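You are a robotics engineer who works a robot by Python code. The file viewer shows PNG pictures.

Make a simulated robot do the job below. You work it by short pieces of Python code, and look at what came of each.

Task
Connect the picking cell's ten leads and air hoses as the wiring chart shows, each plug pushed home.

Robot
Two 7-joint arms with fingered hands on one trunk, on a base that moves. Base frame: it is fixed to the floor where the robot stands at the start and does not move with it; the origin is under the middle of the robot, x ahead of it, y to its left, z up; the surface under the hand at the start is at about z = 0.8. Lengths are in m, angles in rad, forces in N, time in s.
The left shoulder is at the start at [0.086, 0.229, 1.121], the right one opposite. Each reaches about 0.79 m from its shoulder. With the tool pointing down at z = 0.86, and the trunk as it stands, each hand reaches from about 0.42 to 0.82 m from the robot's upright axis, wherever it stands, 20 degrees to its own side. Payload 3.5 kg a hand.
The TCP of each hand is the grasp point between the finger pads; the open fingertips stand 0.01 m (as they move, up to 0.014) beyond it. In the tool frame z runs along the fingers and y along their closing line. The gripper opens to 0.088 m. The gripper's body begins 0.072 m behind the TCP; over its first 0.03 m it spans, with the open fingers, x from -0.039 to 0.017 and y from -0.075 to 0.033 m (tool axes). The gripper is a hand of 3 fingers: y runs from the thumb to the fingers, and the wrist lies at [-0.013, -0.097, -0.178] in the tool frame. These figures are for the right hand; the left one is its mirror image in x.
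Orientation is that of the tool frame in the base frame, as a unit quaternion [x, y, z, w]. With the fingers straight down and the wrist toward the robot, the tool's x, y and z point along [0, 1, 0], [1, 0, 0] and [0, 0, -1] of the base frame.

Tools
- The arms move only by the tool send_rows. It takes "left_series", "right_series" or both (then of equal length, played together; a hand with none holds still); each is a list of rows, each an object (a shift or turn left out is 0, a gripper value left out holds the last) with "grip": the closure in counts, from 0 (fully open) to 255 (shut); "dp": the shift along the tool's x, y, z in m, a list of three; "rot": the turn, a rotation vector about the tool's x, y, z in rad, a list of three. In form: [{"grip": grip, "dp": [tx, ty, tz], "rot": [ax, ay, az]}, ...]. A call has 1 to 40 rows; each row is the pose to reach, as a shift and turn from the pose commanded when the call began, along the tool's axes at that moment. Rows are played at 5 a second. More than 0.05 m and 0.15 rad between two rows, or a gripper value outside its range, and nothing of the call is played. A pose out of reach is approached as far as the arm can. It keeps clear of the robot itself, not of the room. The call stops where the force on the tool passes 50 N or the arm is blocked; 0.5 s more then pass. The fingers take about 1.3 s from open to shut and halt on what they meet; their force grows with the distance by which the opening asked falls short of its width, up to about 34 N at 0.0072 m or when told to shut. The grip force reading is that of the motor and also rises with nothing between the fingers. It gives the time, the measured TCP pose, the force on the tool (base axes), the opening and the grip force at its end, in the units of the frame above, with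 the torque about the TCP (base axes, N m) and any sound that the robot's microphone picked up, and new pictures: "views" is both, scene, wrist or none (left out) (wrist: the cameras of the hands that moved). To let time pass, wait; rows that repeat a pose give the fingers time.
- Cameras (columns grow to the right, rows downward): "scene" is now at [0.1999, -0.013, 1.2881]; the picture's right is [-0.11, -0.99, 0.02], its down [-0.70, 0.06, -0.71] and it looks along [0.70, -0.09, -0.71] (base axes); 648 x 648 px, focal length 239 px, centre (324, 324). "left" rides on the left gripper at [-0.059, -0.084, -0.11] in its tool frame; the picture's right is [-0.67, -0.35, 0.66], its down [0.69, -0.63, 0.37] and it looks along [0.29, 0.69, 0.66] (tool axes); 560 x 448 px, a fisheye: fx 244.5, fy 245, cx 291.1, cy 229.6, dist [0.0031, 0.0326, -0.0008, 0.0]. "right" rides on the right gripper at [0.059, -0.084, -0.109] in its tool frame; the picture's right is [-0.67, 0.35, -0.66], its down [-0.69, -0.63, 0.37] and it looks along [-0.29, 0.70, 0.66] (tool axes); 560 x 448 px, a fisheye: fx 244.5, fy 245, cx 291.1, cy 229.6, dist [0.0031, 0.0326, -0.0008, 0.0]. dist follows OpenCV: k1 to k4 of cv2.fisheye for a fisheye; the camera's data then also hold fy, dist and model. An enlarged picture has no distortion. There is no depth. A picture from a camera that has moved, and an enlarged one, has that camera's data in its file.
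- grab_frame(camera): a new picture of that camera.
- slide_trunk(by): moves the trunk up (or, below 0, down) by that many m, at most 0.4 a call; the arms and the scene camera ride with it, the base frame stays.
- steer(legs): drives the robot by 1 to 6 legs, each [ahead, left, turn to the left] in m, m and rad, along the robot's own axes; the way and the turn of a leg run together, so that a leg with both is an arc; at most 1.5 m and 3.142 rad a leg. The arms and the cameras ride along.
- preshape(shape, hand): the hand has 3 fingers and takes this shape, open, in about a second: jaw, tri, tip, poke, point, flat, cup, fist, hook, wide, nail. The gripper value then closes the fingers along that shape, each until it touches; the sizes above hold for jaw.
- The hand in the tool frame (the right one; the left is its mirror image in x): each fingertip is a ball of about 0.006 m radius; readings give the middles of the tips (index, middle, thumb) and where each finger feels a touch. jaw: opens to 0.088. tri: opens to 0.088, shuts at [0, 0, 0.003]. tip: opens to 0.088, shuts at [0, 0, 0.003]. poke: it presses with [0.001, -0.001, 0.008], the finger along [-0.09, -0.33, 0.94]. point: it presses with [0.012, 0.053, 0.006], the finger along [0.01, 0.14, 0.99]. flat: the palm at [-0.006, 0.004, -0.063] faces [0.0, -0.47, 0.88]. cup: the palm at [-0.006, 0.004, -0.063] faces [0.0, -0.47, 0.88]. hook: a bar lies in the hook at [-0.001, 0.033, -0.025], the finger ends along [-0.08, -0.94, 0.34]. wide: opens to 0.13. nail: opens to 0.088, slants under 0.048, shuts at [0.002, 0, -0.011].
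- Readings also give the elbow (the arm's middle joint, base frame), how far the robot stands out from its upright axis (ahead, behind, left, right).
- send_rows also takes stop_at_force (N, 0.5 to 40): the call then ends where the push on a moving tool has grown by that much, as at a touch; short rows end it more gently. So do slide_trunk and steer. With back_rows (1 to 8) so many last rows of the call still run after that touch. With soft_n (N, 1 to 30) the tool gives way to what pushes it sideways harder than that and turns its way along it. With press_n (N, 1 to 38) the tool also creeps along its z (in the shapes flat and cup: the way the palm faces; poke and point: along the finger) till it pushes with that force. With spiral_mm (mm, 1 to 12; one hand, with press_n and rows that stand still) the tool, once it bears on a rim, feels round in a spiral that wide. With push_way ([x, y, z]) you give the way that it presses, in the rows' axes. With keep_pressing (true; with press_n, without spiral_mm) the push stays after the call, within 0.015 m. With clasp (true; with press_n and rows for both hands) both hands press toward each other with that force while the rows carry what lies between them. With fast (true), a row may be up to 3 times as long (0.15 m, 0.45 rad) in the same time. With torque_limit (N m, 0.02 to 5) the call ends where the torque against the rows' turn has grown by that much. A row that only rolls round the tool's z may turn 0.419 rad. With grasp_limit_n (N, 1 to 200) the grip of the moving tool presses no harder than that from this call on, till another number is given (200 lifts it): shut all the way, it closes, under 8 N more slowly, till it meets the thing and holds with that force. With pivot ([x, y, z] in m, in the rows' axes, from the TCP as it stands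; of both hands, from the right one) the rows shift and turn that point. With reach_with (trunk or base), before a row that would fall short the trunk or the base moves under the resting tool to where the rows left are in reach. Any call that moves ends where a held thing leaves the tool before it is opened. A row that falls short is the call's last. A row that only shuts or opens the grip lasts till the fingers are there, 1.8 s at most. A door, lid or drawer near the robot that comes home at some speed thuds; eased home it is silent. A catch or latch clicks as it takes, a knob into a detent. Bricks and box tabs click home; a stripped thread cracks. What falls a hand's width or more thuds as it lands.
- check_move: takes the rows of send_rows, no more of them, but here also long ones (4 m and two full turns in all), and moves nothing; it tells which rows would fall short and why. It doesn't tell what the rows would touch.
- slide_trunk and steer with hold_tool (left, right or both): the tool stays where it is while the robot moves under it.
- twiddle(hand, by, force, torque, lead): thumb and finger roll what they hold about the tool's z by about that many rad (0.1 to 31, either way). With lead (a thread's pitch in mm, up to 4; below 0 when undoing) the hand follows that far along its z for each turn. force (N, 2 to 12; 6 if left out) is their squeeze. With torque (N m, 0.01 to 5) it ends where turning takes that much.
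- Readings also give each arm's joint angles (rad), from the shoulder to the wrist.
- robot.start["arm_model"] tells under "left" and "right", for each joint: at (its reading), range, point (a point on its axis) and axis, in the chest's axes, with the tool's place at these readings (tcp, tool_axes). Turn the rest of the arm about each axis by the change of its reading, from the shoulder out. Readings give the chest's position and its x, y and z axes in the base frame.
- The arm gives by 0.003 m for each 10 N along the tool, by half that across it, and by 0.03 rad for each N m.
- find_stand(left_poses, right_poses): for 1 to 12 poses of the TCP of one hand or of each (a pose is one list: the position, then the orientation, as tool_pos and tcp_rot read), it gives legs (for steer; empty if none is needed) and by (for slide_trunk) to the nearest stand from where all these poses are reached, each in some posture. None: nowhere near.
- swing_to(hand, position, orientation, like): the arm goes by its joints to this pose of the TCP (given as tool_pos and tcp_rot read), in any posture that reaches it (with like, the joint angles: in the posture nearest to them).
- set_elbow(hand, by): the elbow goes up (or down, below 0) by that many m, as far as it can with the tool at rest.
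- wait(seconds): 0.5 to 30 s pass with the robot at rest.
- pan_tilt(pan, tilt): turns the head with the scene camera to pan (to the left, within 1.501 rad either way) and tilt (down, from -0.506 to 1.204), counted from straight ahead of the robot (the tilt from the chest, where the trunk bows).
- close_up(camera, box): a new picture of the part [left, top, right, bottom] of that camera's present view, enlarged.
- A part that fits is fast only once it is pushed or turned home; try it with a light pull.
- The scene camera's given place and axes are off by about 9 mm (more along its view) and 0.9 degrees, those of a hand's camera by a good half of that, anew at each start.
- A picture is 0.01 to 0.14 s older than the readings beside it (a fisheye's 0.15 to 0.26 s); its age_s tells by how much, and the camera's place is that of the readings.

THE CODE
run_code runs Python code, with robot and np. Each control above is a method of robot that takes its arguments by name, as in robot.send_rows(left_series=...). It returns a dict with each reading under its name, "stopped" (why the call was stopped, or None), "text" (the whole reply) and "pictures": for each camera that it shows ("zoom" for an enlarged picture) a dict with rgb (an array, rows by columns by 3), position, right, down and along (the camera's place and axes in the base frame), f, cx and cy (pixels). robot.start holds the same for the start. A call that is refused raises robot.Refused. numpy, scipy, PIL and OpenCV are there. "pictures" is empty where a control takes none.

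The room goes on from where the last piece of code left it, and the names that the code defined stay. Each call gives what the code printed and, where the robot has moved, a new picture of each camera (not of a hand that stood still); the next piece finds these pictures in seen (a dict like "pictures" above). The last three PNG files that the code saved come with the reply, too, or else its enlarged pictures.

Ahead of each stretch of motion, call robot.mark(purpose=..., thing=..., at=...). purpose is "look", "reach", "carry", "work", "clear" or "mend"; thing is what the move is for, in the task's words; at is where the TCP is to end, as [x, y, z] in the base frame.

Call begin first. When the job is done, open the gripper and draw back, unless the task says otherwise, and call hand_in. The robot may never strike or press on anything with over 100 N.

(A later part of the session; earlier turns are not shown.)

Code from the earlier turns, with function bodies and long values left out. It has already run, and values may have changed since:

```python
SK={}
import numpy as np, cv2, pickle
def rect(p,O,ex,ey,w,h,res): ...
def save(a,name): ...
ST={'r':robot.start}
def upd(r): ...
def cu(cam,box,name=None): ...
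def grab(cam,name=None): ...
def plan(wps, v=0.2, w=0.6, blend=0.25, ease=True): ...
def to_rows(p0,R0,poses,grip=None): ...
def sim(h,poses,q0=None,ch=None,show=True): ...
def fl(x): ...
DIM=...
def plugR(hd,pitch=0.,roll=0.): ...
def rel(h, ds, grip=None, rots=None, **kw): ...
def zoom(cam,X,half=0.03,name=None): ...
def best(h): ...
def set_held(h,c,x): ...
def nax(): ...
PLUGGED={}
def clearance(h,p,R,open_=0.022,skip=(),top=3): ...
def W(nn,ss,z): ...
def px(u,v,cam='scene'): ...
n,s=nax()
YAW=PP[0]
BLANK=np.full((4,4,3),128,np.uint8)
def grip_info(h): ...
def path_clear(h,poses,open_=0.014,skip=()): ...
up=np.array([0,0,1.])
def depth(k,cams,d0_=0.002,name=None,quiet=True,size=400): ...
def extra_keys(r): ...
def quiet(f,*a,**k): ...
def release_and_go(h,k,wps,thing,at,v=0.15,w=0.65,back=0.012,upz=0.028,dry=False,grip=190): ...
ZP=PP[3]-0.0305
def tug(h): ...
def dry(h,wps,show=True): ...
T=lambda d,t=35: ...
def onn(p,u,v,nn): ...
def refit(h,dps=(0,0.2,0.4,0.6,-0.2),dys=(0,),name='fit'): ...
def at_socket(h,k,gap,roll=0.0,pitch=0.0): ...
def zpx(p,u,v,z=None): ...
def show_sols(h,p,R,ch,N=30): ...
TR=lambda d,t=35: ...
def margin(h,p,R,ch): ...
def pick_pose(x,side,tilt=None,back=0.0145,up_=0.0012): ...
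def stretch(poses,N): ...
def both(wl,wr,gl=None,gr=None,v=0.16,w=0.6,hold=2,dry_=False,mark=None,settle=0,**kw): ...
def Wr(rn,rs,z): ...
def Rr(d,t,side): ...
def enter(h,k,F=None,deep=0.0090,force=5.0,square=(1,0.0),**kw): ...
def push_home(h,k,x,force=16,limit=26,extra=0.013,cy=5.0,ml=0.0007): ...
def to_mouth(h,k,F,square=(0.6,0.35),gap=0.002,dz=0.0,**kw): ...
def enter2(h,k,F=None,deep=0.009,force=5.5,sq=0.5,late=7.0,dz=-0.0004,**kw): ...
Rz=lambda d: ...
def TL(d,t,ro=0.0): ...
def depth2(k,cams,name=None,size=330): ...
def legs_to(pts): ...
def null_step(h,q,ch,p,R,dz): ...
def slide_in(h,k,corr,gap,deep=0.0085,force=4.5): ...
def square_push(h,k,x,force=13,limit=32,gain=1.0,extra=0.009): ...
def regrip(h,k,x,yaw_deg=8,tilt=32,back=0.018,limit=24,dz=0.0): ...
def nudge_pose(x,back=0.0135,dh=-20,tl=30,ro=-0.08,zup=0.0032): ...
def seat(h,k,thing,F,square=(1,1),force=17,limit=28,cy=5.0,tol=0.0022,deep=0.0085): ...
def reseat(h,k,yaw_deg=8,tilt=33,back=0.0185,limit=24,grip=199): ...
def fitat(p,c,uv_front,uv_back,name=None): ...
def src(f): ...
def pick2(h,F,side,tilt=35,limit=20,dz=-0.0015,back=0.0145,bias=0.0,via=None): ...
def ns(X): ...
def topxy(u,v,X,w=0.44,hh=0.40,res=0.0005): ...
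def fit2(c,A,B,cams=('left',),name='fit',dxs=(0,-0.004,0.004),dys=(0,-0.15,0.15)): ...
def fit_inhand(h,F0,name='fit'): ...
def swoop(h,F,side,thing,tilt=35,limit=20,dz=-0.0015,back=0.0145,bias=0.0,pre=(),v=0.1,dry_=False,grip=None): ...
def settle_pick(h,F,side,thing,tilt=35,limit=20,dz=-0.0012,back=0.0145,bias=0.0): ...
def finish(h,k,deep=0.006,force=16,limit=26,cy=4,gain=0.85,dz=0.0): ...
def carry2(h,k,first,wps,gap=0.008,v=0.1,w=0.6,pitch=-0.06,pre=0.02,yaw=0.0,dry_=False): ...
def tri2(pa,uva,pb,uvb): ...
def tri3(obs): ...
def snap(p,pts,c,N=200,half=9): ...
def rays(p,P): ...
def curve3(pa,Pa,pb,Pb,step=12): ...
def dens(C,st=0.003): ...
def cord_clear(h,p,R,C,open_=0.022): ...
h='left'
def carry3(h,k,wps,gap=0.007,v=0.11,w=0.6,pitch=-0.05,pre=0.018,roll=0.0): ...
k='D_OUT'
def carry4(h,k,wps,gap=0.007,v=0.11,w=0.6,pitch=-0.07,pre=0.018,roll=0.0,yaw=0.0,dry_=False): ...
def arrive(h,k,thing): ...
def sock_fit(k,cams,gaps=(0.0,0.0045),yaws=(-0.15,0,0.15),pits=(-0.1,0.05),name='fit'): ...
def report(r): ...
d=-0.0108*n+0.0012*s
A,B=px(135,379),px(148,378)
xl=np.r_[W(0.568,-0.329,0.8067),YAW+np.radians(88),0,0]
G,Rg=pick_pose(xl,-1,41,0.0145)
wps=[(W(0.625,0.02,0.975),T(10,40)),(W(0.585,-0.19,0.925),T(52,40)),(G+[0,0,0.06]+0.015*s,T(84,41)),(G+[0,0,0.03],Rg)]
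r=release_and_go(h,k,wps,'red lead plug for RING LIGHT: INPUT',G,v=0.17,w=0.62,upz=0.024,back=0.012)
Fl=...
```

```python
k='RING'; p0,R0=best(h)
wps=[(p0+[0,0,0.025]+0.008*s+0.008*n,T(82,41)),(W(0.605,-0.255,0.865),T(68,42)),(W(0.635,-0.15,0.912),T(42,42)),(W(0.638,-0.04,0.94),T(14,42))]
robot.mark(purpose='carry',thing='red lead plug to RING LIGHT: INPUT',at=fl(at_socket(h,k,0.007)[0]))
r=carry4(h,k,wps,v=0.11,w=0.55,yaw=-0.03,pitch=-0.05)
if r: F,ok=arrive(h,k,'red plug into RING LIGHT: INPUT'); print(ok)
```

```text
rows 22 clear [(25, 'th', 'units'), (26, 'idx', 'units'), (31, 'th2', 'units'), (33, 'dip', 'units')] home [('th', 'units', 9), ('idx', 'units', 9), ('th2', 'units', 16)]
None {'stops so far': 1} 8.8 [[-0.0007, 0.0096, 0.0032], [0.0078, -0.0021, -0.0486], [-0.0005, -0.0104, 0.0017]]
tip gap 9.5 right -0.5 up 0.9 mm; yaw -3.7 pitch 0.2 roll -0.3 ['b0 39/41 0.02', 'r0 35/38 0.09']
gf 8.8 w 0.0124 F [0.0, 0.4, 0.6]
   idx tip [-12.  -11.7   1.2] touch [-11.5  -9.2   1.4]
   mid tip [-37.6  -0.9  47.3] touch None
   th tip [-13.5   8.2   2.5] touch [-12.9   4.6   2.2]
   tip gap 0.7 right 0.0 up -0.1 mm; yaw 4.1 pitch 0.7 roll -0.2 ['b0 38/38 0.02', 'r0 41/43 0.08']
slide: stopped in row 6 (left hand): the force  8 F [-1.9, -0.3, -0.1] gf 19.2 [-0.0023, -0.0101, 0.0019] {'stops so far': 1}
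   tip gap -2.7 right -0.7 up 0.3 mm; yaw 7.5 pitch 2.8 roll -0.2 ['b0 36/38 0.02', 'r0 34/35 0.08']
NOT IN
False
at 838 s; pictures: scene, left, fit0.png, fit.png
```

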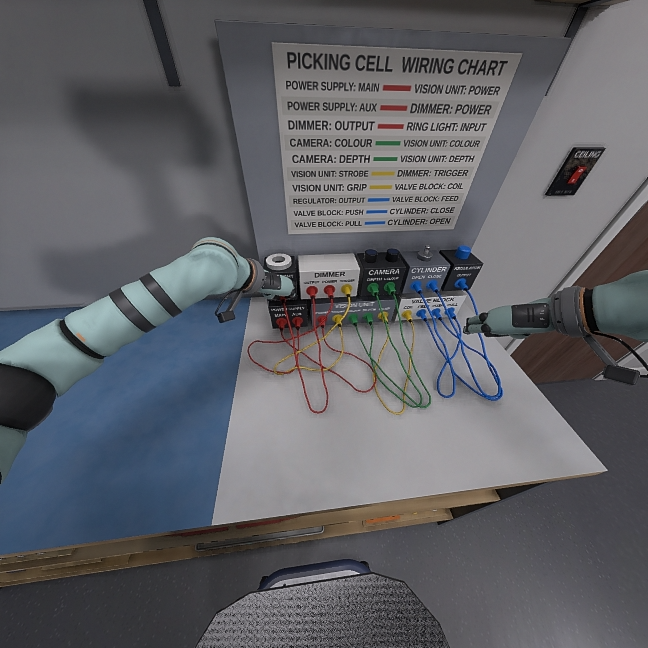

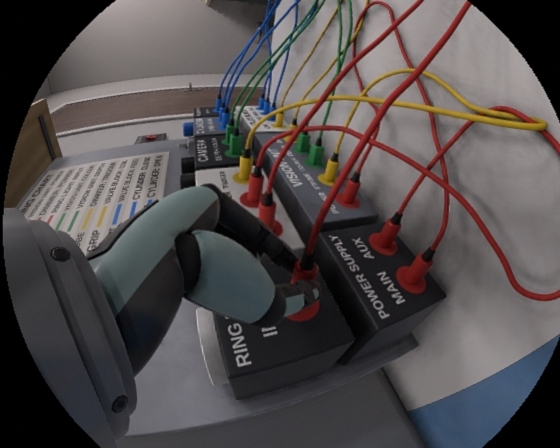

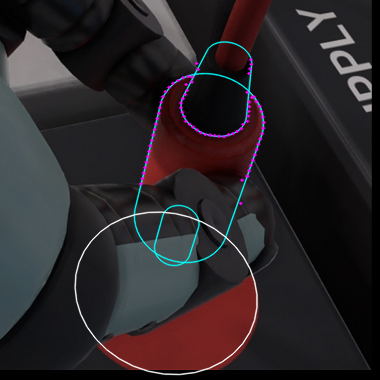

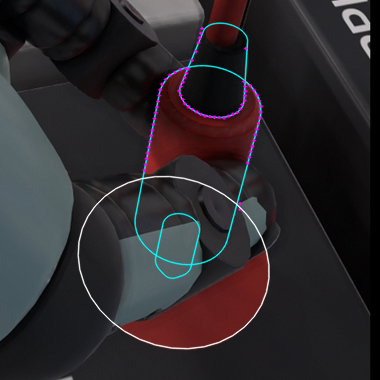

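```python
grip_info(h); p0,R0=best(h); print('hand heading',np.degrees(np.arctan2(R0[:,1]@n,R0[:,1]@s)))
piv=SK[k]; poses=[]
for u,adv in [(0.33,0.0003),(0.66,0.0006),(1,0.001),(1,0.0013),(1,0.0013)]:
    Ru=Rz(-10.5*u); poses.append((piv+Ru@(p0-piv)+adv*n+0.0005*u*up,Ru@R0))
print(clearance(h,poses[-1][0]+0.006*n,poses[-1][1],0.012,top=3))
r=upd(robot.send_rows(left_series=to_rows(p0,R0,poses),stop_at_force=8)); report(r)
F=sock_fit(k,['left'],gaps=(0.0045,0.0065),yaws=(-0.06,0.06),pits=(0.02,)); quiet(set_held,h,'r',F['x']); grip_info(h)
```

```text
gf 19.2 w 0.0108 F [-1.9, -0.3, -0.1]
   idx tip [-15.5 -10.4   1.1] touch [-15.1  -7.3   1.3]
   mid tip [-36.7   4.8  48.3] touch None
   th tip [-15.   10.3   1.2] touch [-15.4   5.3   1.4]
hand heading 1.4245095966454584
[('th', 'units', 5), ('idx', 'units', 9), ('th2', 'units', 11)]
no stop {'stops so far': 1} Fn -3.9 Fs 0.5 Fz 0.2 [0.01, 0.02, -0.01] [[-0.0011, 0.0105, 0.0031], [0.0078, -0.0021, -0.0486], [-0.0023, -0.0101, 0.0019]]
RING gap 6.6 right -1.0 up 0.8 yaw -2.8 pitch 0.0 ['b0 37/40 0.02', 'r0 39/39 0.04']
gf 20.5 w 0.0105 F [-3.9, 0.1, 0.2]
   idx tip [-15.3 -10.1   1.2] touch [-15.4  -7.3   1.3]
   mid tip [-38.9   5.3  47.2] touch None
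   th tip [-14.9  10.5   1.2] touch [-14.3   6.8   0.3]
at 839 s; pictures: scene, left, fit.png
```

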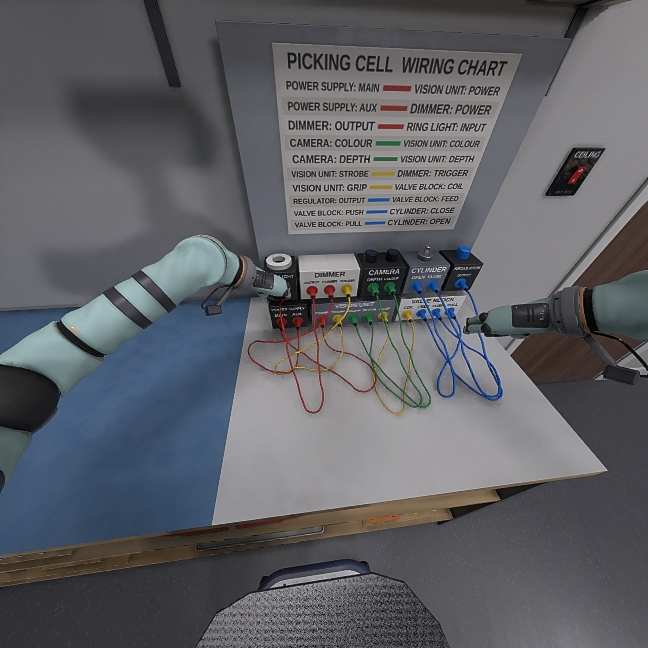

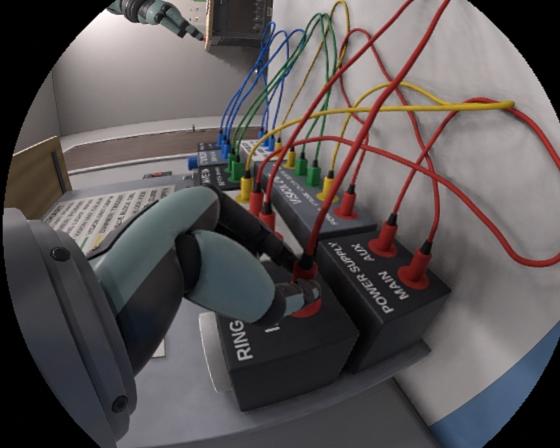

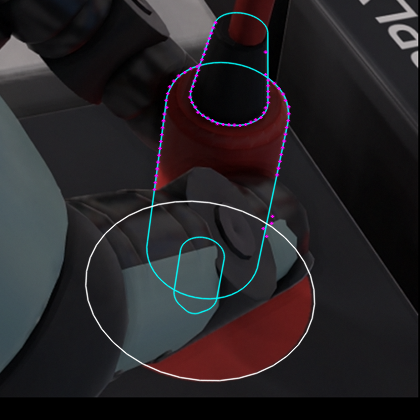

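```python
ts=np.arange(0.001,0.0162,0.0015)
r=rel(h,[n*t-s*0.04*t for t in ts]+[n*ts[-1]-s*0.04*ts[-1]]*2,rots=[up*np.radians(-2.5)*min(1,t/0.009) for t in np.r_[ts,ts[-1],ts[-1]]],stop_at_force=15,grasp_limit_n=30); report(r)
F=sock_fit(k,['left'],gaps=(0.0,0.0045),yaws=(-0.05,0.08),pits=(-0.04,0.04)); quiet(set_held,h,'r',F['x']); grip_info(h)
```

```text
stopped in row 11 (left hand): the force {'heard': 'snap', 'stops so far': 1} Fn -6.5 Fs 0.2 Fz 0.0 [0.01, -0.02, -0.02] [[-0.0007, 0.0103, 0.0027], [0.0078, -0.0021, -0.0486], [-0.0051, -0.0083, 0.001]]
RING gap 0.5 right -0.5 up 0.5 yaw 0.8 pitch 0.5 ['b0 35/38 0.02', 'r0 37/37 0.03']
gf 29.6 w 0.0091 F [-6.5, 0.8, 0.0]
   idx tip [-14.3  -9.    2.8] touch [-13.7  -7.2   2.5]
   mid tip [-35.3   9.1  48.5] touch None
   th tip [-14.7  10.2   1.2] touch [-14.6   6.7   1.9]
at 842 s; pictures: scene, left, fit.png
```

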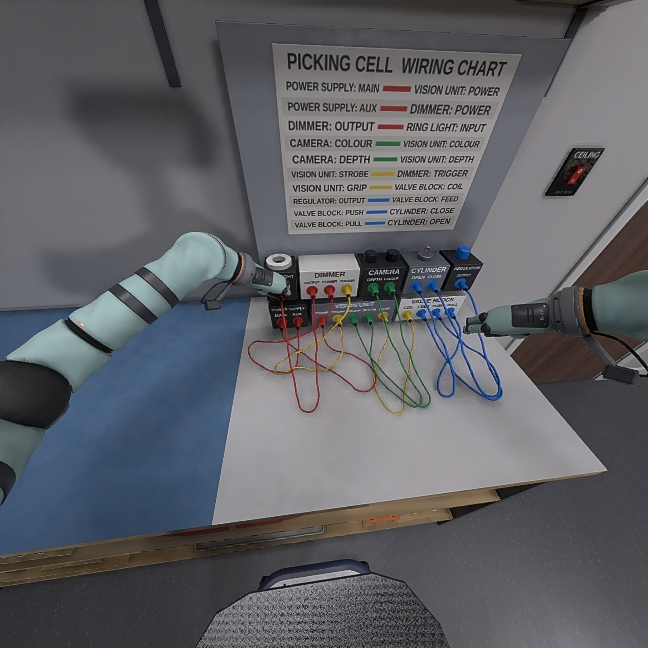

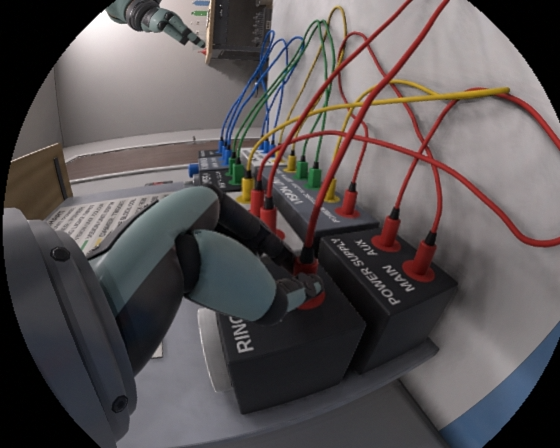

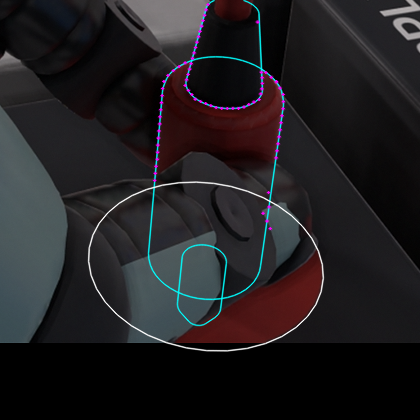

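```python
PLUGGED[k]='R1b'
robot.mark(purpose='work',thing='light pull on the plug in RING LIGHT: INPUT',at=fl(best(h)[0]))
tug(h); F=sock_fit(k,['left'],gaps=(0.0,),yaws=(0,),pits=(0,),name=None)
p0,R0=best(h); out=(p0+[0,0,0.024]-0.014*n,R0); end=(W(0.56,-0.03,1.0),T(-5,38))
poses=plan([(p0,R0),out,(W(0.61,0.0,0.985),T(-8,39)),end],0.13,0.6); print(len(poses),path_clear(h,poses[2:],0.024,skip=('plug_RING',)))
rows=[{'grip':188}]+to_rows(p0,R0,poses+[poses[-1]]*2,188)
for i,rw in enumerate(rows[4:]): rw['grip']=int(max(120,188-14*(i+1)))
c=robot.check_move(left_series=rows); print(c['text'][:30])
robot.mark(purpose='clear',thing='plug in RING LIGHT: INPUT',at=fl(end[0]))
upd(robot.send_rows(left_series=rows[:1]))
r=upd(robot.send_rows(left_series=rows[1:])); report(r); save(BLANK,'b')
```

```text
tug 3.0 N {'stops so far': 1}
RING gap 0.6 right -0.9 up -0.1 yaw -0.5 pitch 3.2 ['b0 35/37 0.02', 'r0 35/35 0.03']
8 [(40, 'th', 'units'), (45, 'th2', 'units'), (46, 'idx', 'units'), (52, 'th3', 'units')]
every row is in reach
left fin
no stop {'stops so far': 1} Fn 0.8 Fs 0.2 Fz -0.3 [0.01, -0.04, 0.02] [[-0.0001, 0.0289, 0.0029], [0.0075, -0.0044, -0.0398], [-0.0002, -0.03, 0.0031]]
at 846 s; pictures: scene, left
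```

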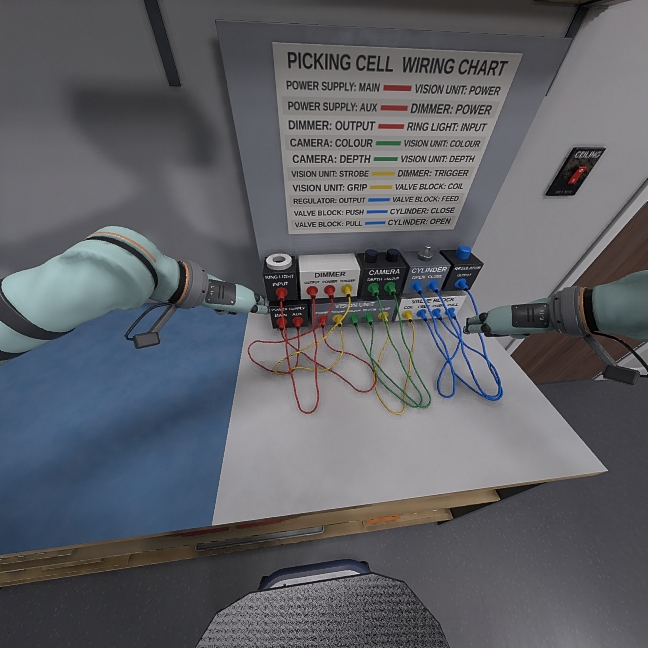

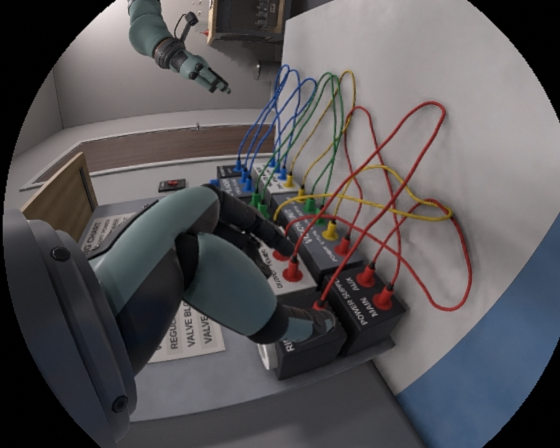

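```python
res={}
for kk in ['MAIN','AUX','V_POW','V_STR','V_COL','V_DEP','V_GRIP','RING','D_OUT','D_POW','D_TRIG','C_DEP','C_COL','COIL','FEED','PUSH','PULL','OPEN','CLOSE','REG']:
    try:
        g,F=depth(kk,['scene'],name=None); res[kk]=g
    except Exception as e: print(kk,'failed',e)
cu('scene',[245,245,400,400],'z1'); cu('scene',[330,245,515,430],'z2'); cu('scene',[265,35,530,240],'z3')
```

```text
MAIN shoulder gap 0.4 mm +-0.38 ['b0 41/62 0.16', 'r0 38/42 0.08']
AUX shoulder gap 0.6 mm +-0.40 ['b0 47/54 0.09', 'r0 39/43 0.06']
V_POW shoulder gap 0.2 mm +-0.39 ['b0 32/53 0.17', 'r0 41/41 0.08']
V_STR shoulder gap 0.4 mm +-0.38 ['b0 37/59 0.17', 'r0 42/42 0.07']
V_COL shoulder gap 1.1 mm +-0.38 ['b0 46/53 0.13', 'r0 43/43 0.05']
V_DEP shoulder gap 0.1 mm +-0.38 ['b0 44/51 0.13', 'r0 43/43 0.06']
V_GRIP shoulder gap -0.0 mm +-0.38 ['b0 41/53 0.11', 'r0 27/27 0.03']
RING shoulder gap 1.0 mm +-0.43 ['b0 56/78 0.12', 'r0 28/28 0.08']
D_OUT shoulder gap 0.3 mm +-0.43 ['b0 38/70 0.20', 'r0 27/32 0.08']
D_POW shoulder gap 2.0 mm +-0.45 ['b0 40/69 0.17', 'r0 28/29 0.06']
D_TRIG shoulder gap 0.3 mm +-0.42 ['b0 43/76 0.21', 'r0 33/33 0.05']
C_DEP shoulder gap 0.6 mm +-0.42 ['b0 44/49 0.06', 'r0 32/32 0.04']
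C_COL shoulder gap 0.5 mm +-0.40 ['b0 44/51 0.10', 'r0 30/30 0.06']
COIL shoulder gap 0.2 mm +-0.38 ['b0 34/52 0.15', 'r0 42/42 0.06']
FEED shoulder gap 0.1 mm +-0.37 ['b0 40/51 0.19', 'r0 38/39 0.07']
PUSH shoulder gap 0.8 mm +-0.34 ['b0 47/55 0.10', 'r0 39/39 0.06']
PULL shoulder gap 0.3 mm +-0.35 ['b0 29/47 0.10', 'r0 38/39 0.04']
OPEN shoulder gap 1.2 mm +-0.37 ['b0 45/64 0.11', 'r0 36/37 0.05']
CLOSE shoulder gap 0.2 mm +-0.38 ['b0 39/56 0.10', 'r0 38/38 0.06']
REG shoulder gap 0.4 mm +-0.37 ['b0 39/48 0.05', 'r0 31/33 0.07']
at 846 s; pictures: z1.png, z2.png, z3.png
```

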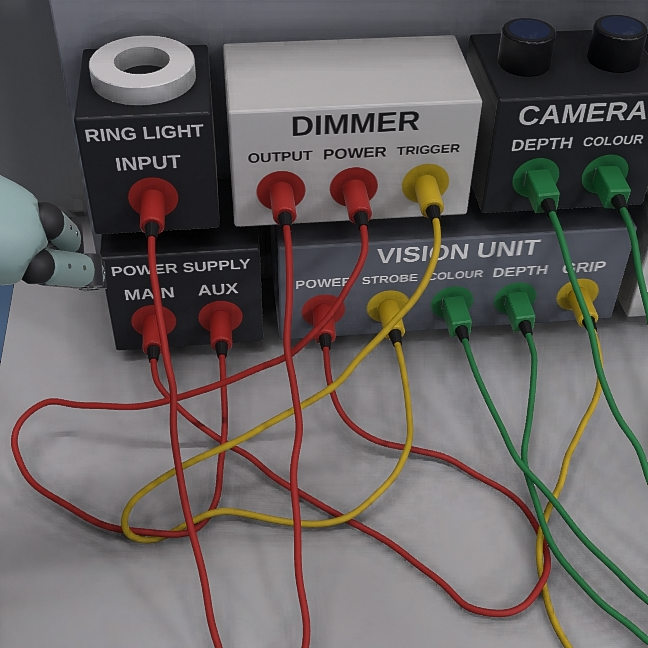

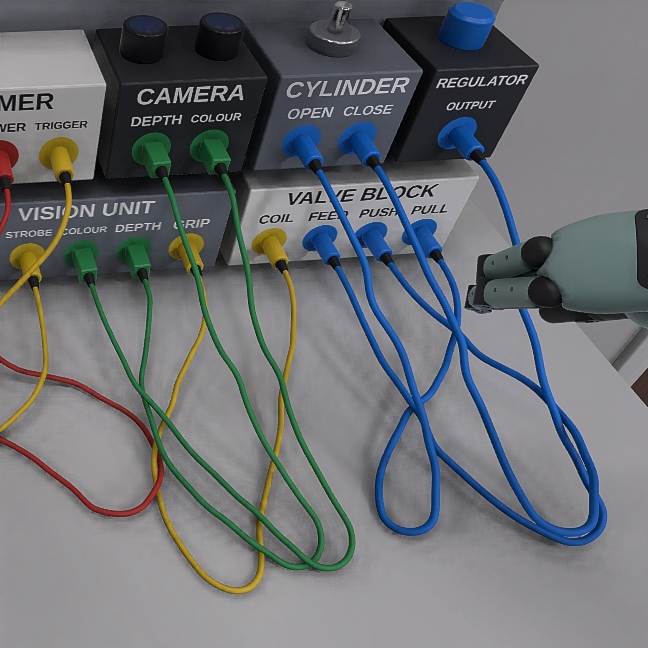

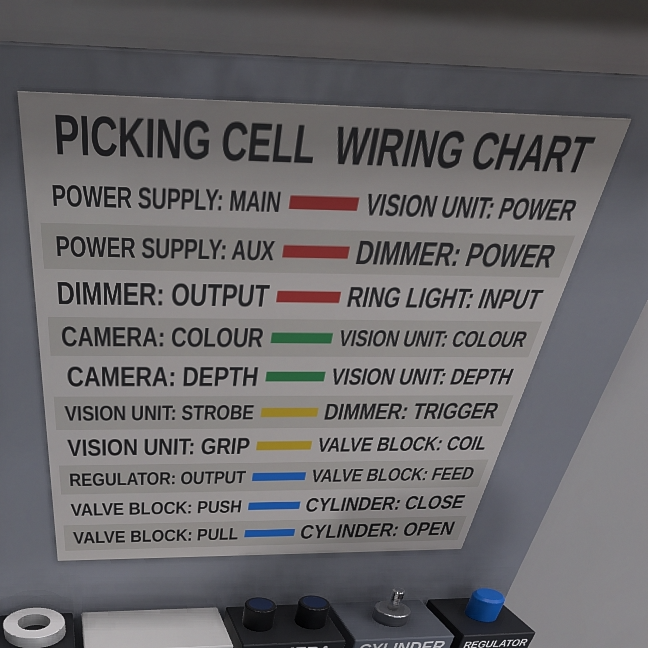

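```python
ims=[]
for kk,cams in [('D_POW',['scene','left']),('D_POW',['scene','right']),('RING',['scene','right']),('OPEN',['scene','left']),('V_COL',['scene','left']),('V_COL',['scene','right']),('PUSH',['scene','right']),('D_OUT',['scene','left']),('AUX',['scene','left'])]:
    try:
        g,F,im=depth2(kk,cams); im=im if isinstance(im,np.ndarray) else np.hstack(im); ims.append(cv2.resize(im,(520,260)))
    except Exception as e: print(kk,'failed',e)
while len(ims)%3: ims.append(ims[0]*0)
save(np.vstack([np.hstack(ims[i:i+3]) for i in range(0,len(ims),3)]),'fit'); grab('right','right')
```

```text
D_POW gap 0.6 mm  yaw 1.6 pitch 2.5 ['b0 47/72 0.19', 'r0 26/27 0.08', 'b1 21/60 0.43', 'r1 8/8 0.08']
D_POW gap 0.3 mm  yaw 2.4 pitch 3.7 ['b0 41/67 0.22', 'r0 27/28 0.10', 'b1 50/64 0.10', 'r1 40/44 0.08']
RING gap -0.2 mm  yaw -1.9 pitch 3.1 ['b0 57/78 0.12', 'r0 26/28 0.11', 'b1 39/44 0.10', 'r1 43/44 0.10']
OPEN gap 1.0 mm  yaw -2.5 pitch 1.5 ['b0 48/64 0.12', 'r0 36/37 0.07', 'b1 56/73 0.10', 'r1 41/42 0.06']
V_COL gap 0.4 mm  yaw 1.0 pitch 0.8 ['b0 43/53 0.12', 'r0 43/43 0.06', 'b1 52/55 0.07', 'r1 27/32 0.03']
V_COL gap 0.0 mm  yaw 2.3 pitch 1.0 ['b0 39/53 0.07', 'r0 43/43 0.05', 'b1 42/47 0.10', 'r1 41/41 0.06']
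PUSH gap 0.7 mm  yaw -0.4 pitch -1.0 ['b0 47/55 0.10', 'r0 39/39 0.06', 'b1 59/75 0.11', 'r1 34/36 0.09']
D_OUT gap 0.0 mm  yaw -0.4 pitch -0.8 ['b0 34/68 0.32', 'r0 28/33 0.08', 'b1 53/66 0.06', 'r1 44/45 0.05']
AUX gap 0.1 mm  yaw -1.0 pitch 0.6 ['b0 42/52 0.10', 'r0 39/43 0.07', 'b1 65/71 0.06', 'r1 47/47 0.03']
at 846 s; pictures: fit.png, right.png
```

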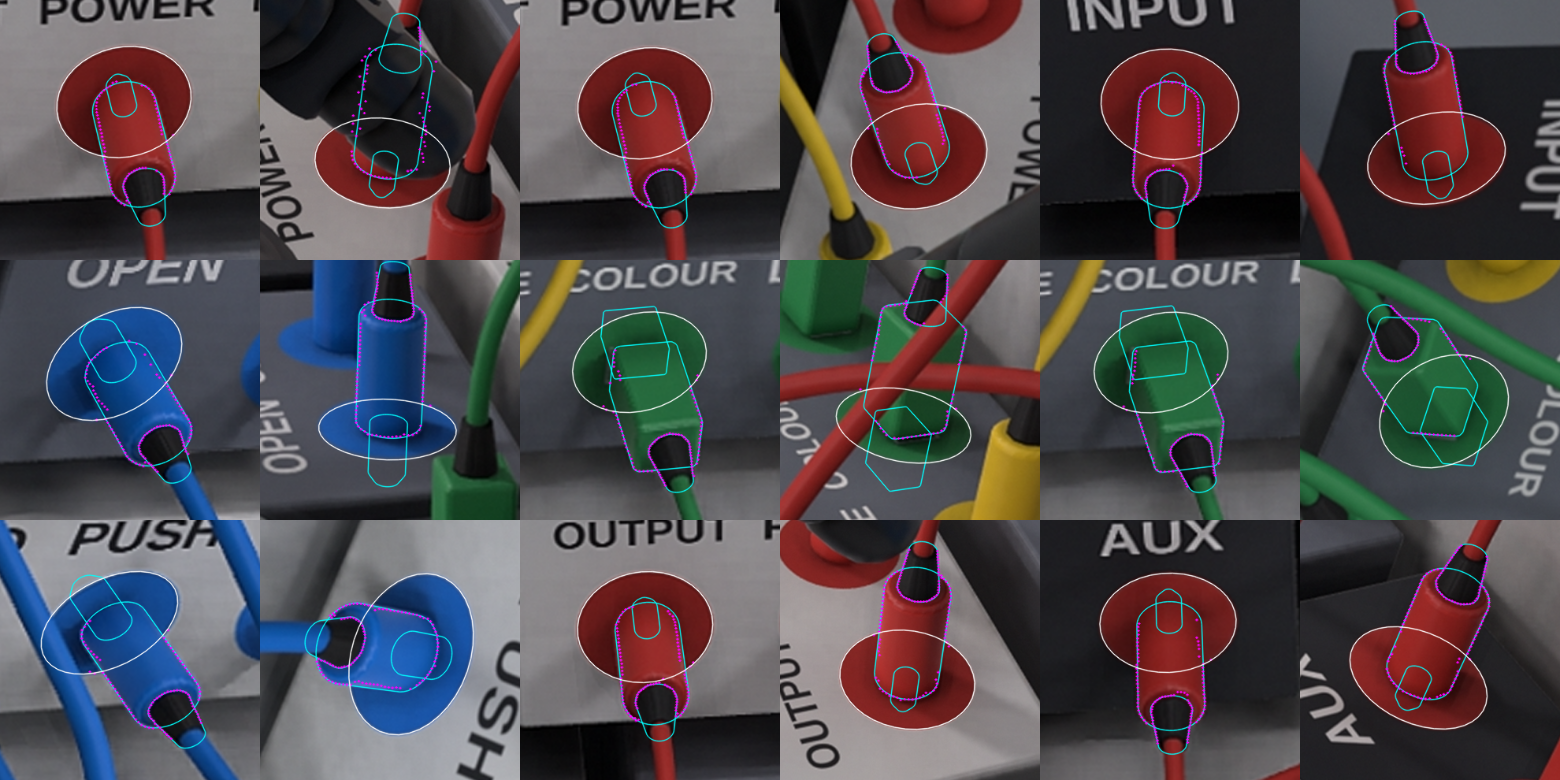

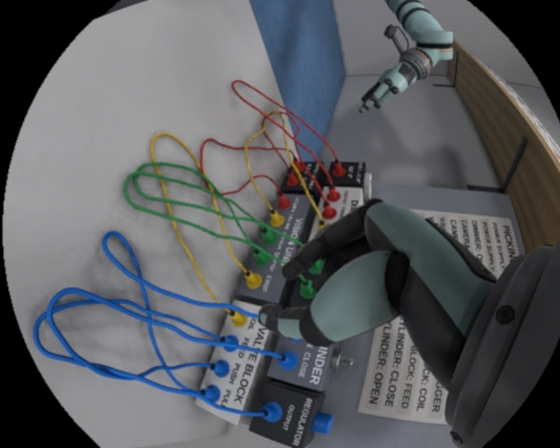

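```python
ims=[]
for kk,cams in [('OPEN',['left']),('CLOSE',['left']),('REG',['left']),('FEED',['left']),('PUSH',['left']),('PULL',['left']),('CLOSE',['scene','right']),('PULL',['scene','right']),('REG',['scene','right'])]:
    try:
        g,F,im=depth2(kk,cams); im=im if isinstance(im,np.ndarray) else np.hstack(im)
        if len(cams)==1: ims.append(cv2.resize(im,(400,400)))
    except Exception as e: print(kk,'failed',e)
while len(ims)%3: ims.append(ims[0]*0)
save(np.vstack([np.hstack(ims[i:i+3]) for i in range(0,len(ims),3)]),'fit')
p_=quiet(zoom,'left',(SK['OPEN']+SK['CLOSE'])/2-0.01*n,0.02); save(p_['rgb'],'zw')
```

```text
OPEN gap 1.3 mm  yaw -2.8 pitch 1.5 ['b0 55/71 0.09', 'r0 40/42 0.05']
CLOSE gap -0.1 mm  yaw 0.9 pitch 1.7 ['b0 41/49 0.05', 'r0 33/41 0.14']
REG gap 0.2 mm  yaw 1.3 pitch 1.4 ['b0 49/54 0.09', 'r0 42/42 0.05']
FEED gap 0.3 mm  yaw -0.1 pitch 0.5 ['b0 47/55 0.07', 'r0 42/42 0.02']
PUSH gap 1.7 mm  yaw -1.9 pitch -1.1 ['b0 44/59 0.14', 'r0 21/27 0.14']
PULL gap 0.3 mm  yaw 0.9 pitch 0.6 ['b0 27/56 0.57', 'r0 12/13 0.11']
CLOSE gap 0.1 mm  yaw -1.4 pitch 1.3 ['b0 38/53 0.10', 'r0 38/38 0.08', 'b1 56/77 0.10', 'r1 34/36 0.06']
PULL gap 0.6 mm  yaw -0.7 pitch -0.8 ['b0 28/47 0.14', 'r0 38/39 0.05', 'b1 46/62 0.08', 'r1 24/33 0.08']
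REG gap 0.2 mm  yaw -0.4 pitch 0.7 ['b0 38/47 0.07', 'r0 31/33 0.07', 'b1 62/76 0.09', 'r1 33/36 0.08']
at 846 s; pictures: fit.png, zw.png
```

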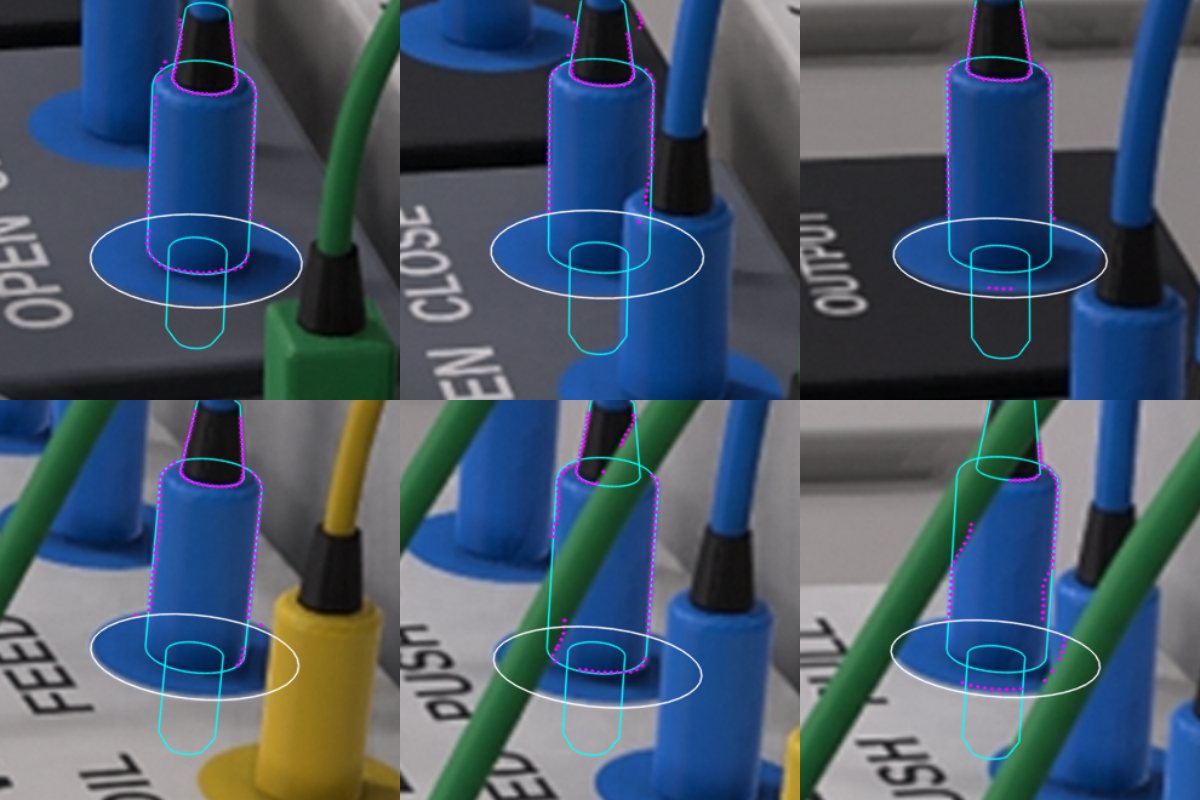

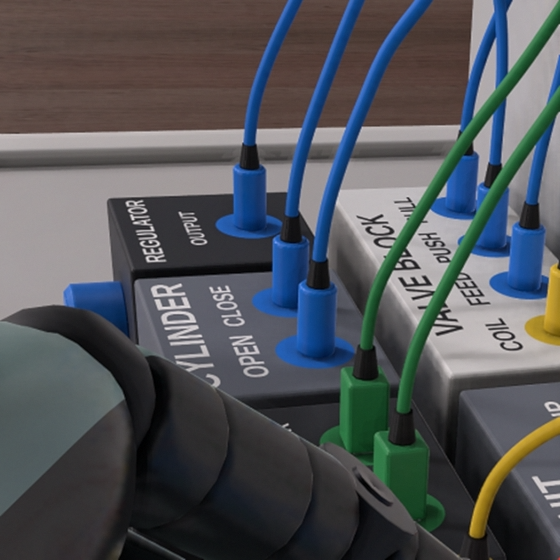

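```python
h='right'; k='OPEN'; print(DIM['b'],ns(SK[k]),ns(SK['PUSH']),ST['r']['right_shape'],ST['r']['right_joint angles'])
p0,R0=best(h); print(ns(p0),p0[2],np.degrees(np.arcsin(R0[2,1])),np.degrees(np.arccos(-R0[2,2])))
Lb=DIM['b']['L']
Rh=TR(5,44); c_=SK[k]-(0.001+Lb-0.009)*n+0.0002*up; Gh=c_-Rh@np.array([0,-0.0005,0.003]); print(clearance(h,Gh,Rh,0.021,top=4,skip=('plug_OPEN',)))
hov=(Gh+0.022*up-0.010*n,Rh)
poses=plan([(p0,R0),(W(0.62,0.37,0.985),TR(4,42)),hov],0.13,0.55); print(len(poses),path_clear(h,poses,0.023)); print(dry(h,poses+[(Gh,Rh)])); sim(h,poses+[(Gh,Rh)])
```

```text
{'R': 0.00695, 'L': 0.0262, 'rp': 0.004, 'Lp': 0.014, 'e': 0.0015, 'r1': 0.00437, 'r2': 0.00292, 'Lr': 0.0099, 'ef': 0.0005, 'tp': 0.002, 'rc': 0.003} [0.698 0.369] [0.698 0.459] tip [1.475, 1.993, -1.295, 2.227, -1.326, 0.602, 1.955]
[0.475 0.38 ] 0.9893185407445414 0.07139927081115255 34.76721063746102
[('th2', 'plug_CLOSE', 7), ('th', 'units', 11), ('th3', 'plug_CLOSE', 12), ('idx', 'units', 14)]
10 [(13, 'idx', 'plug_OPEN'), (13, 'th', 'plug_OPEN'), (21, 'th', 'plug_CLOSE'), (21, 'th', 'units')]
every row is in reach
True
0 [ 1.46  1.97 -1.29  2.2  -1.3   0.6   1.91] elb [ 0.02 -0.59  1.19] 0.0 0.001
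4 [ 1.44  1.67 -1.24  1.79 -1.06  0.74  1.35] elb [ 0.11 -0.59  1.16] 0.0 0.0
8 [ 1.42  1.35 -1.19  1.34 -1.    0.92  0.95] elb [ 0.19 -0.57  1.12] 0.0 0.0
10 [ 1.38  1.28 -1.18  1.24 -0.99  0.92  0.88] elb [ 0.2  -0.56  1.1 ] 0.0 0.0
at 846 s; pictures: scene
```

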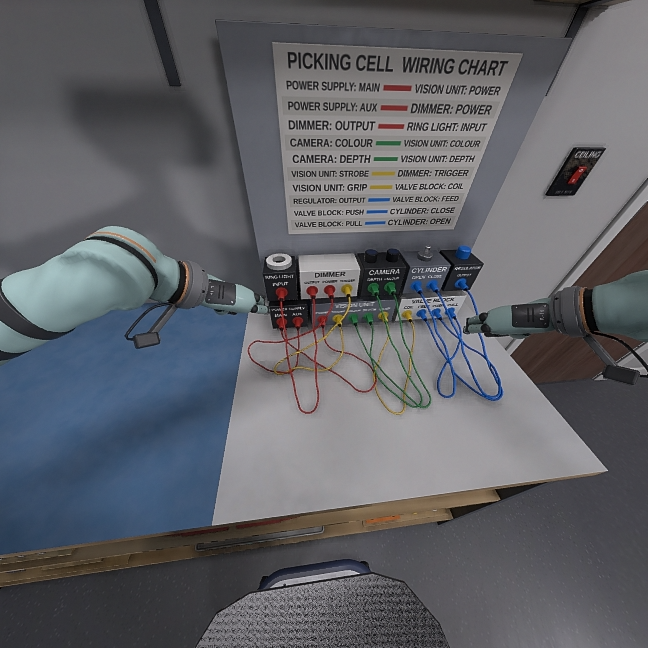

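```python
robot.mark(purpose='reach',thing='blue plug in CYLINDER: OPEN, to press it fully home',at=fl(Gh))
r=upd(robot.send_rows(right_series=to_rows(p0,R0,poses+[poses[-1]]*2,198))); print(r['stopped'],extra_keys(r),r['right_fingertips'])
ims=[]
for kk in ['OPEN','CLOSE','PUSH','FEED','PULL','COIL']:
    try:
        g,F,im=depth2(kk,['right']); im=im if isinstance(im,np.ndarray) else np.hstack(im); ims.append(cv2.resize(im,(400,400)))
    except Exception as e: print(kk,'failed',e)
while len(ims)%3: ims.append(ims[0]*0)
save(np.vstack([np.hstack(ims[i:i+3]) for i in range(0,len(ims),3)]),'fit')
```

```text
None {'stops so far': 1} [[0.0012, 0.0158, 0.0037], [-0.0083, -0.0044, -0.0386], [0.0002, -0.0173, 0.0029]]
OPEN gap 0.3 mm  yaw -1.0 pitch 2.6 ['b0 60/68 0.06', 'r0 38/38 0.05']
CLOSE gap -0.1 mm  yaw -0.8 pitch 2.0 ['b0 65/71 0.05', 'r0 38/39 0.04']
PUSH gap 0.0 mm  yaw 0.1 pitch -0.7 ['b0 42/54 0.09', 'r0 38/39 0.08']
FEED gap -0.7 mm  yaw -0.1 pitch 0.2 ['b0 54/61 0.05', 'r0 41/41 0.03']
PULL gap -0.4 mm  yaw -0.2 pitch 0.4 ['b0 43/49 0.08', 'r0 30/30 0.07']
COIL gap 0.2 mm  yaw 0.8 pitch -0.2 ['b0 44/45 0.05', 'r0 0/0 0.00']
at 849 s; pictures: scene, right, fit.png
```

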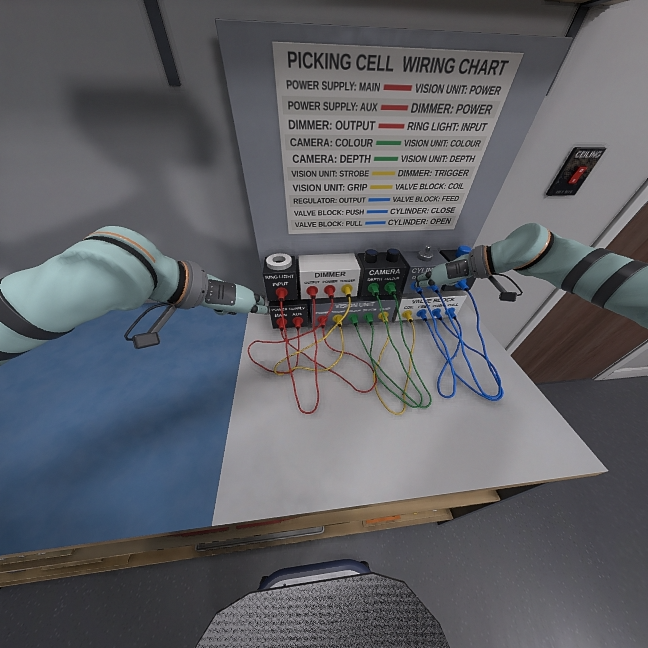

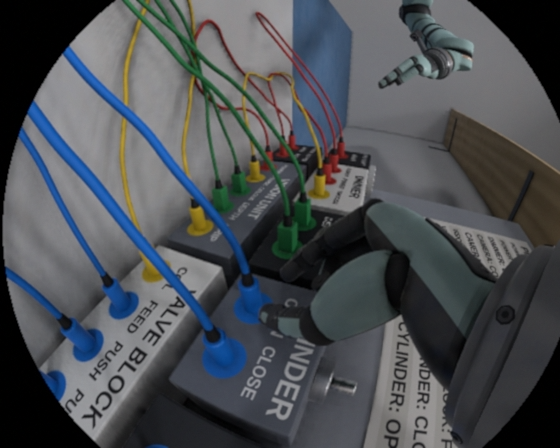

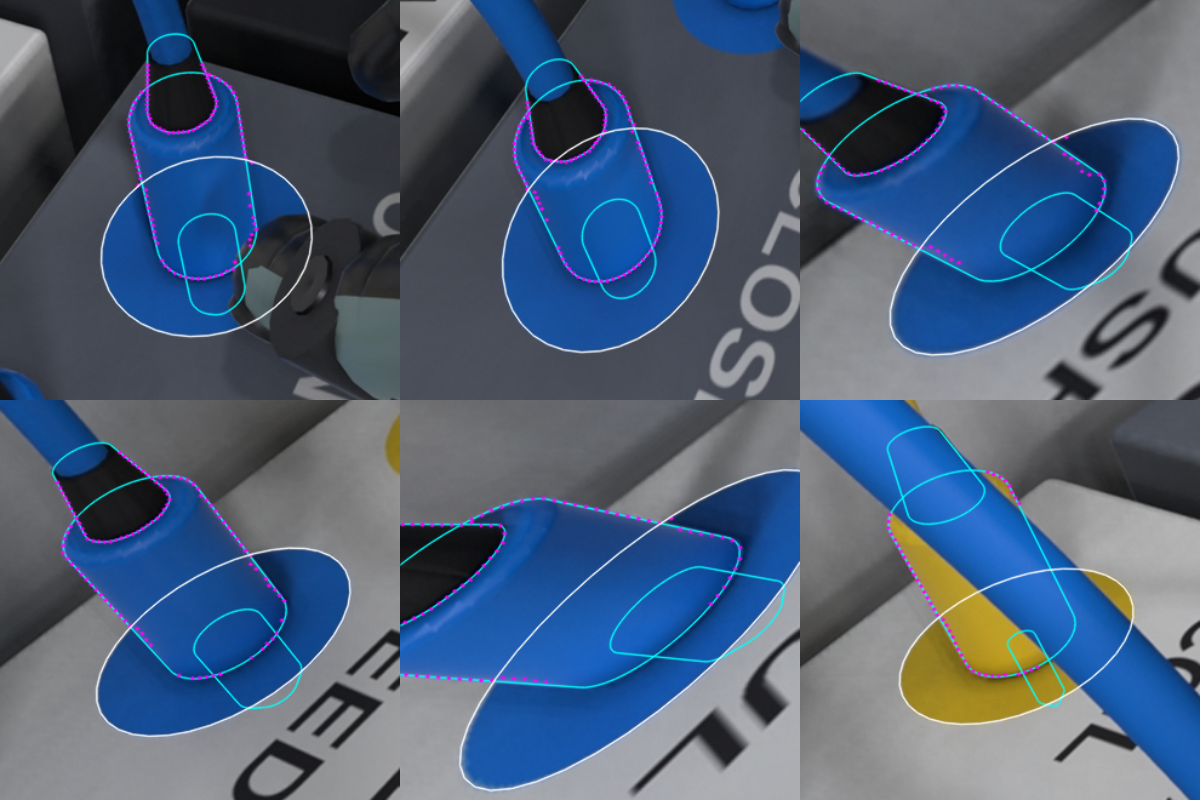

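```python
p0,R0=best(h); Gh2=Gh+0.0008*up
poses=plan([(p0,R0),(Gh2+0.008*up-0.002*n,Rh),(Gh2,Rh)],0.04,0.45)
r=upd(robot.send_rows(right_series=to_rows(p0,R0,poses+[poses[-1]]*2))); print(r['stopped'],extra_keys(r),r['right_ft_force'])
F=sock_fit(k,['right'],gaps=(0.0005,),yaws=(0,),pits=(0.03,),name='fit'); quiet(set_held,h,'b',F['x']); grip_info(h)
```

```text
None {'stops so far': 1} [0.0, -0.1, -0.1]
OPEN gap 0.5 right -0.4 up -0.3 yaw -0.4 pitch 1.8 ['b0 52/54 0.06', 'r0 36/36 0.05']
gf 0.0 w 0.0189 F [0.0, -0.1, -0.1]
   idx tip [-19.1  15.6   0.5] touch None
   mid tip [-38.7  -6.6  38. ] touch None
   th tip [-15.8 -17.3   1.7] touch None
at 850 s; pictures: scene, right, fit.png
```

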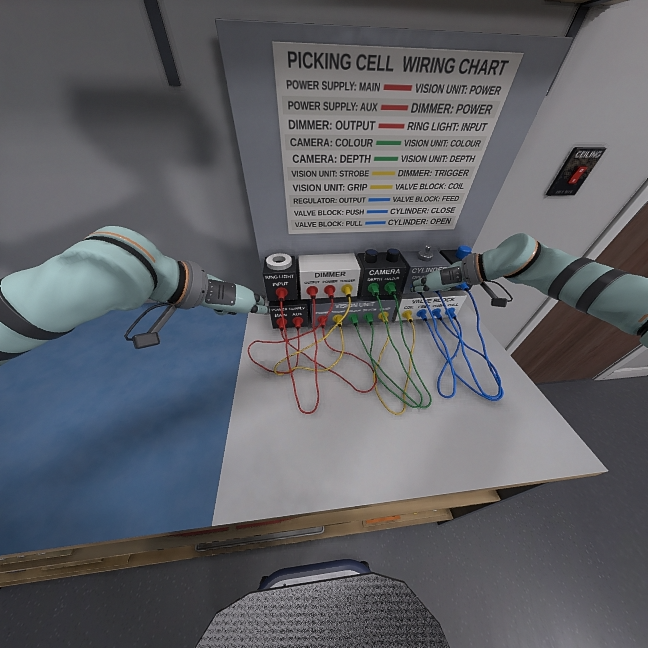

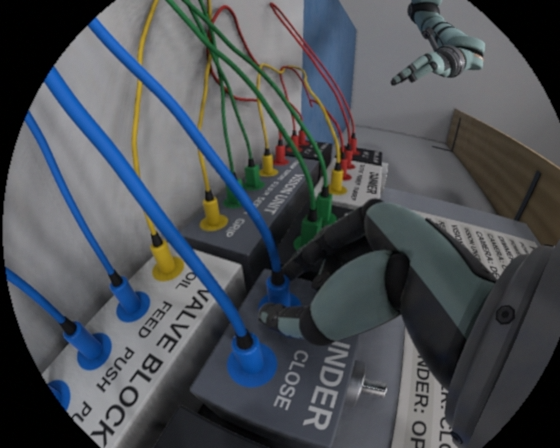

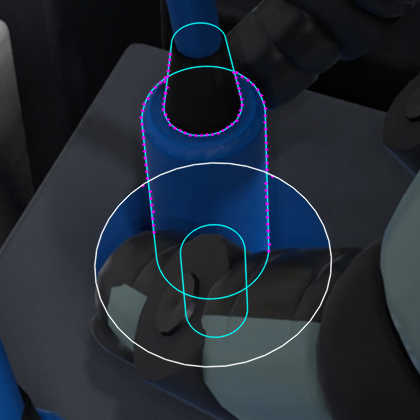

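```python
def reportR(r):
    f_=np.array(r['right_ft_force']); print((r['stopped'] or 'no stop')[:40],extra_keys(r),'Fn %.1f Fs %.1f Fz %.1f'%(f_@n,f_@s,f_[2]),r['right_ft_torque'],r['right_fingertips'])
robot.mark(purpose='work',thing='blue plug in CYLINDER: OPEN',at=fl(SK[k]-0.017*n))
d=-0.0006*s-0.0003*up
r=rel(h,[d,d,d],grip=[255,255,255],grasp_limit_n=28); reportR(r); grip_info(h)
ts=np.arange(0.0015,0.0106,0.0015)
r=rel(h,[n*t+s*0.12*t for t in ts]+[n*ts[-1]+s*0.12*ts[-1]]*2,rots=[up*np.radians(2)*min(1,t/0.009) for t in np.r_[ts,ts[-1],ts[-1]]],stop_at_force=19,grasp_limit_n=31); reportR(r)
F=sock_fit(k,['right'],gaps=(0.0,),yaws=(-0.06,0.03),pits=(-0.04,0.04)); quiet(set_held,h,'b',F['x']); grip_info(h)
```

```text
no stop {'stops so far': 1} Fn 2.2 Fs 1.2 Fz 2.1 [0.02, -0.01, -0.02] [[0.0012, 0.0087, 0.0035], [-0.0066, -0.003, -0.046], [0.0009, -0.0085, 0.0019]]
gf 27.7 w 0.0051 F [2.0, -1.5, 2.1]
   idx tip [-18.6   8.5   0.6] touch [-18.1   6.8   0.2]
   mid tip [-45.1  -5.8  42.4] touch None
   th tip [-17.8  -8.7   2. ] touch [-18.   -6.6   1.2]
no stop {'stops so far': 1} Fn -16.5 Fs 2.6 Fz 4.5 [-0.02, 0.08, 0.05] [[0.0012, 0.0087, 0.0035], [-0.0072, -0.0021, -0.0491], [0.0028, -0.008, 0.0021]]
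OPEN gap 0.1 right -0.5 up -0.5 yaw -0.1 pitch 1.7 ['b0 40/43 0.05', 'r0 31/32 0.06']
gf 30.7 w 0.0051 F [-16.7, 0.0, 4.5]
   idx tip [-15.2   7.9   3.1] touch [-15.5   5.5   1.9]
   mid tip [-42.9  -6.8  47.5] touch None
   th tip [-15.3  -9.    2.9] touch [-15.9  -5.8   1.9]
at 854 s; pictures: scene, right, fit.png
```

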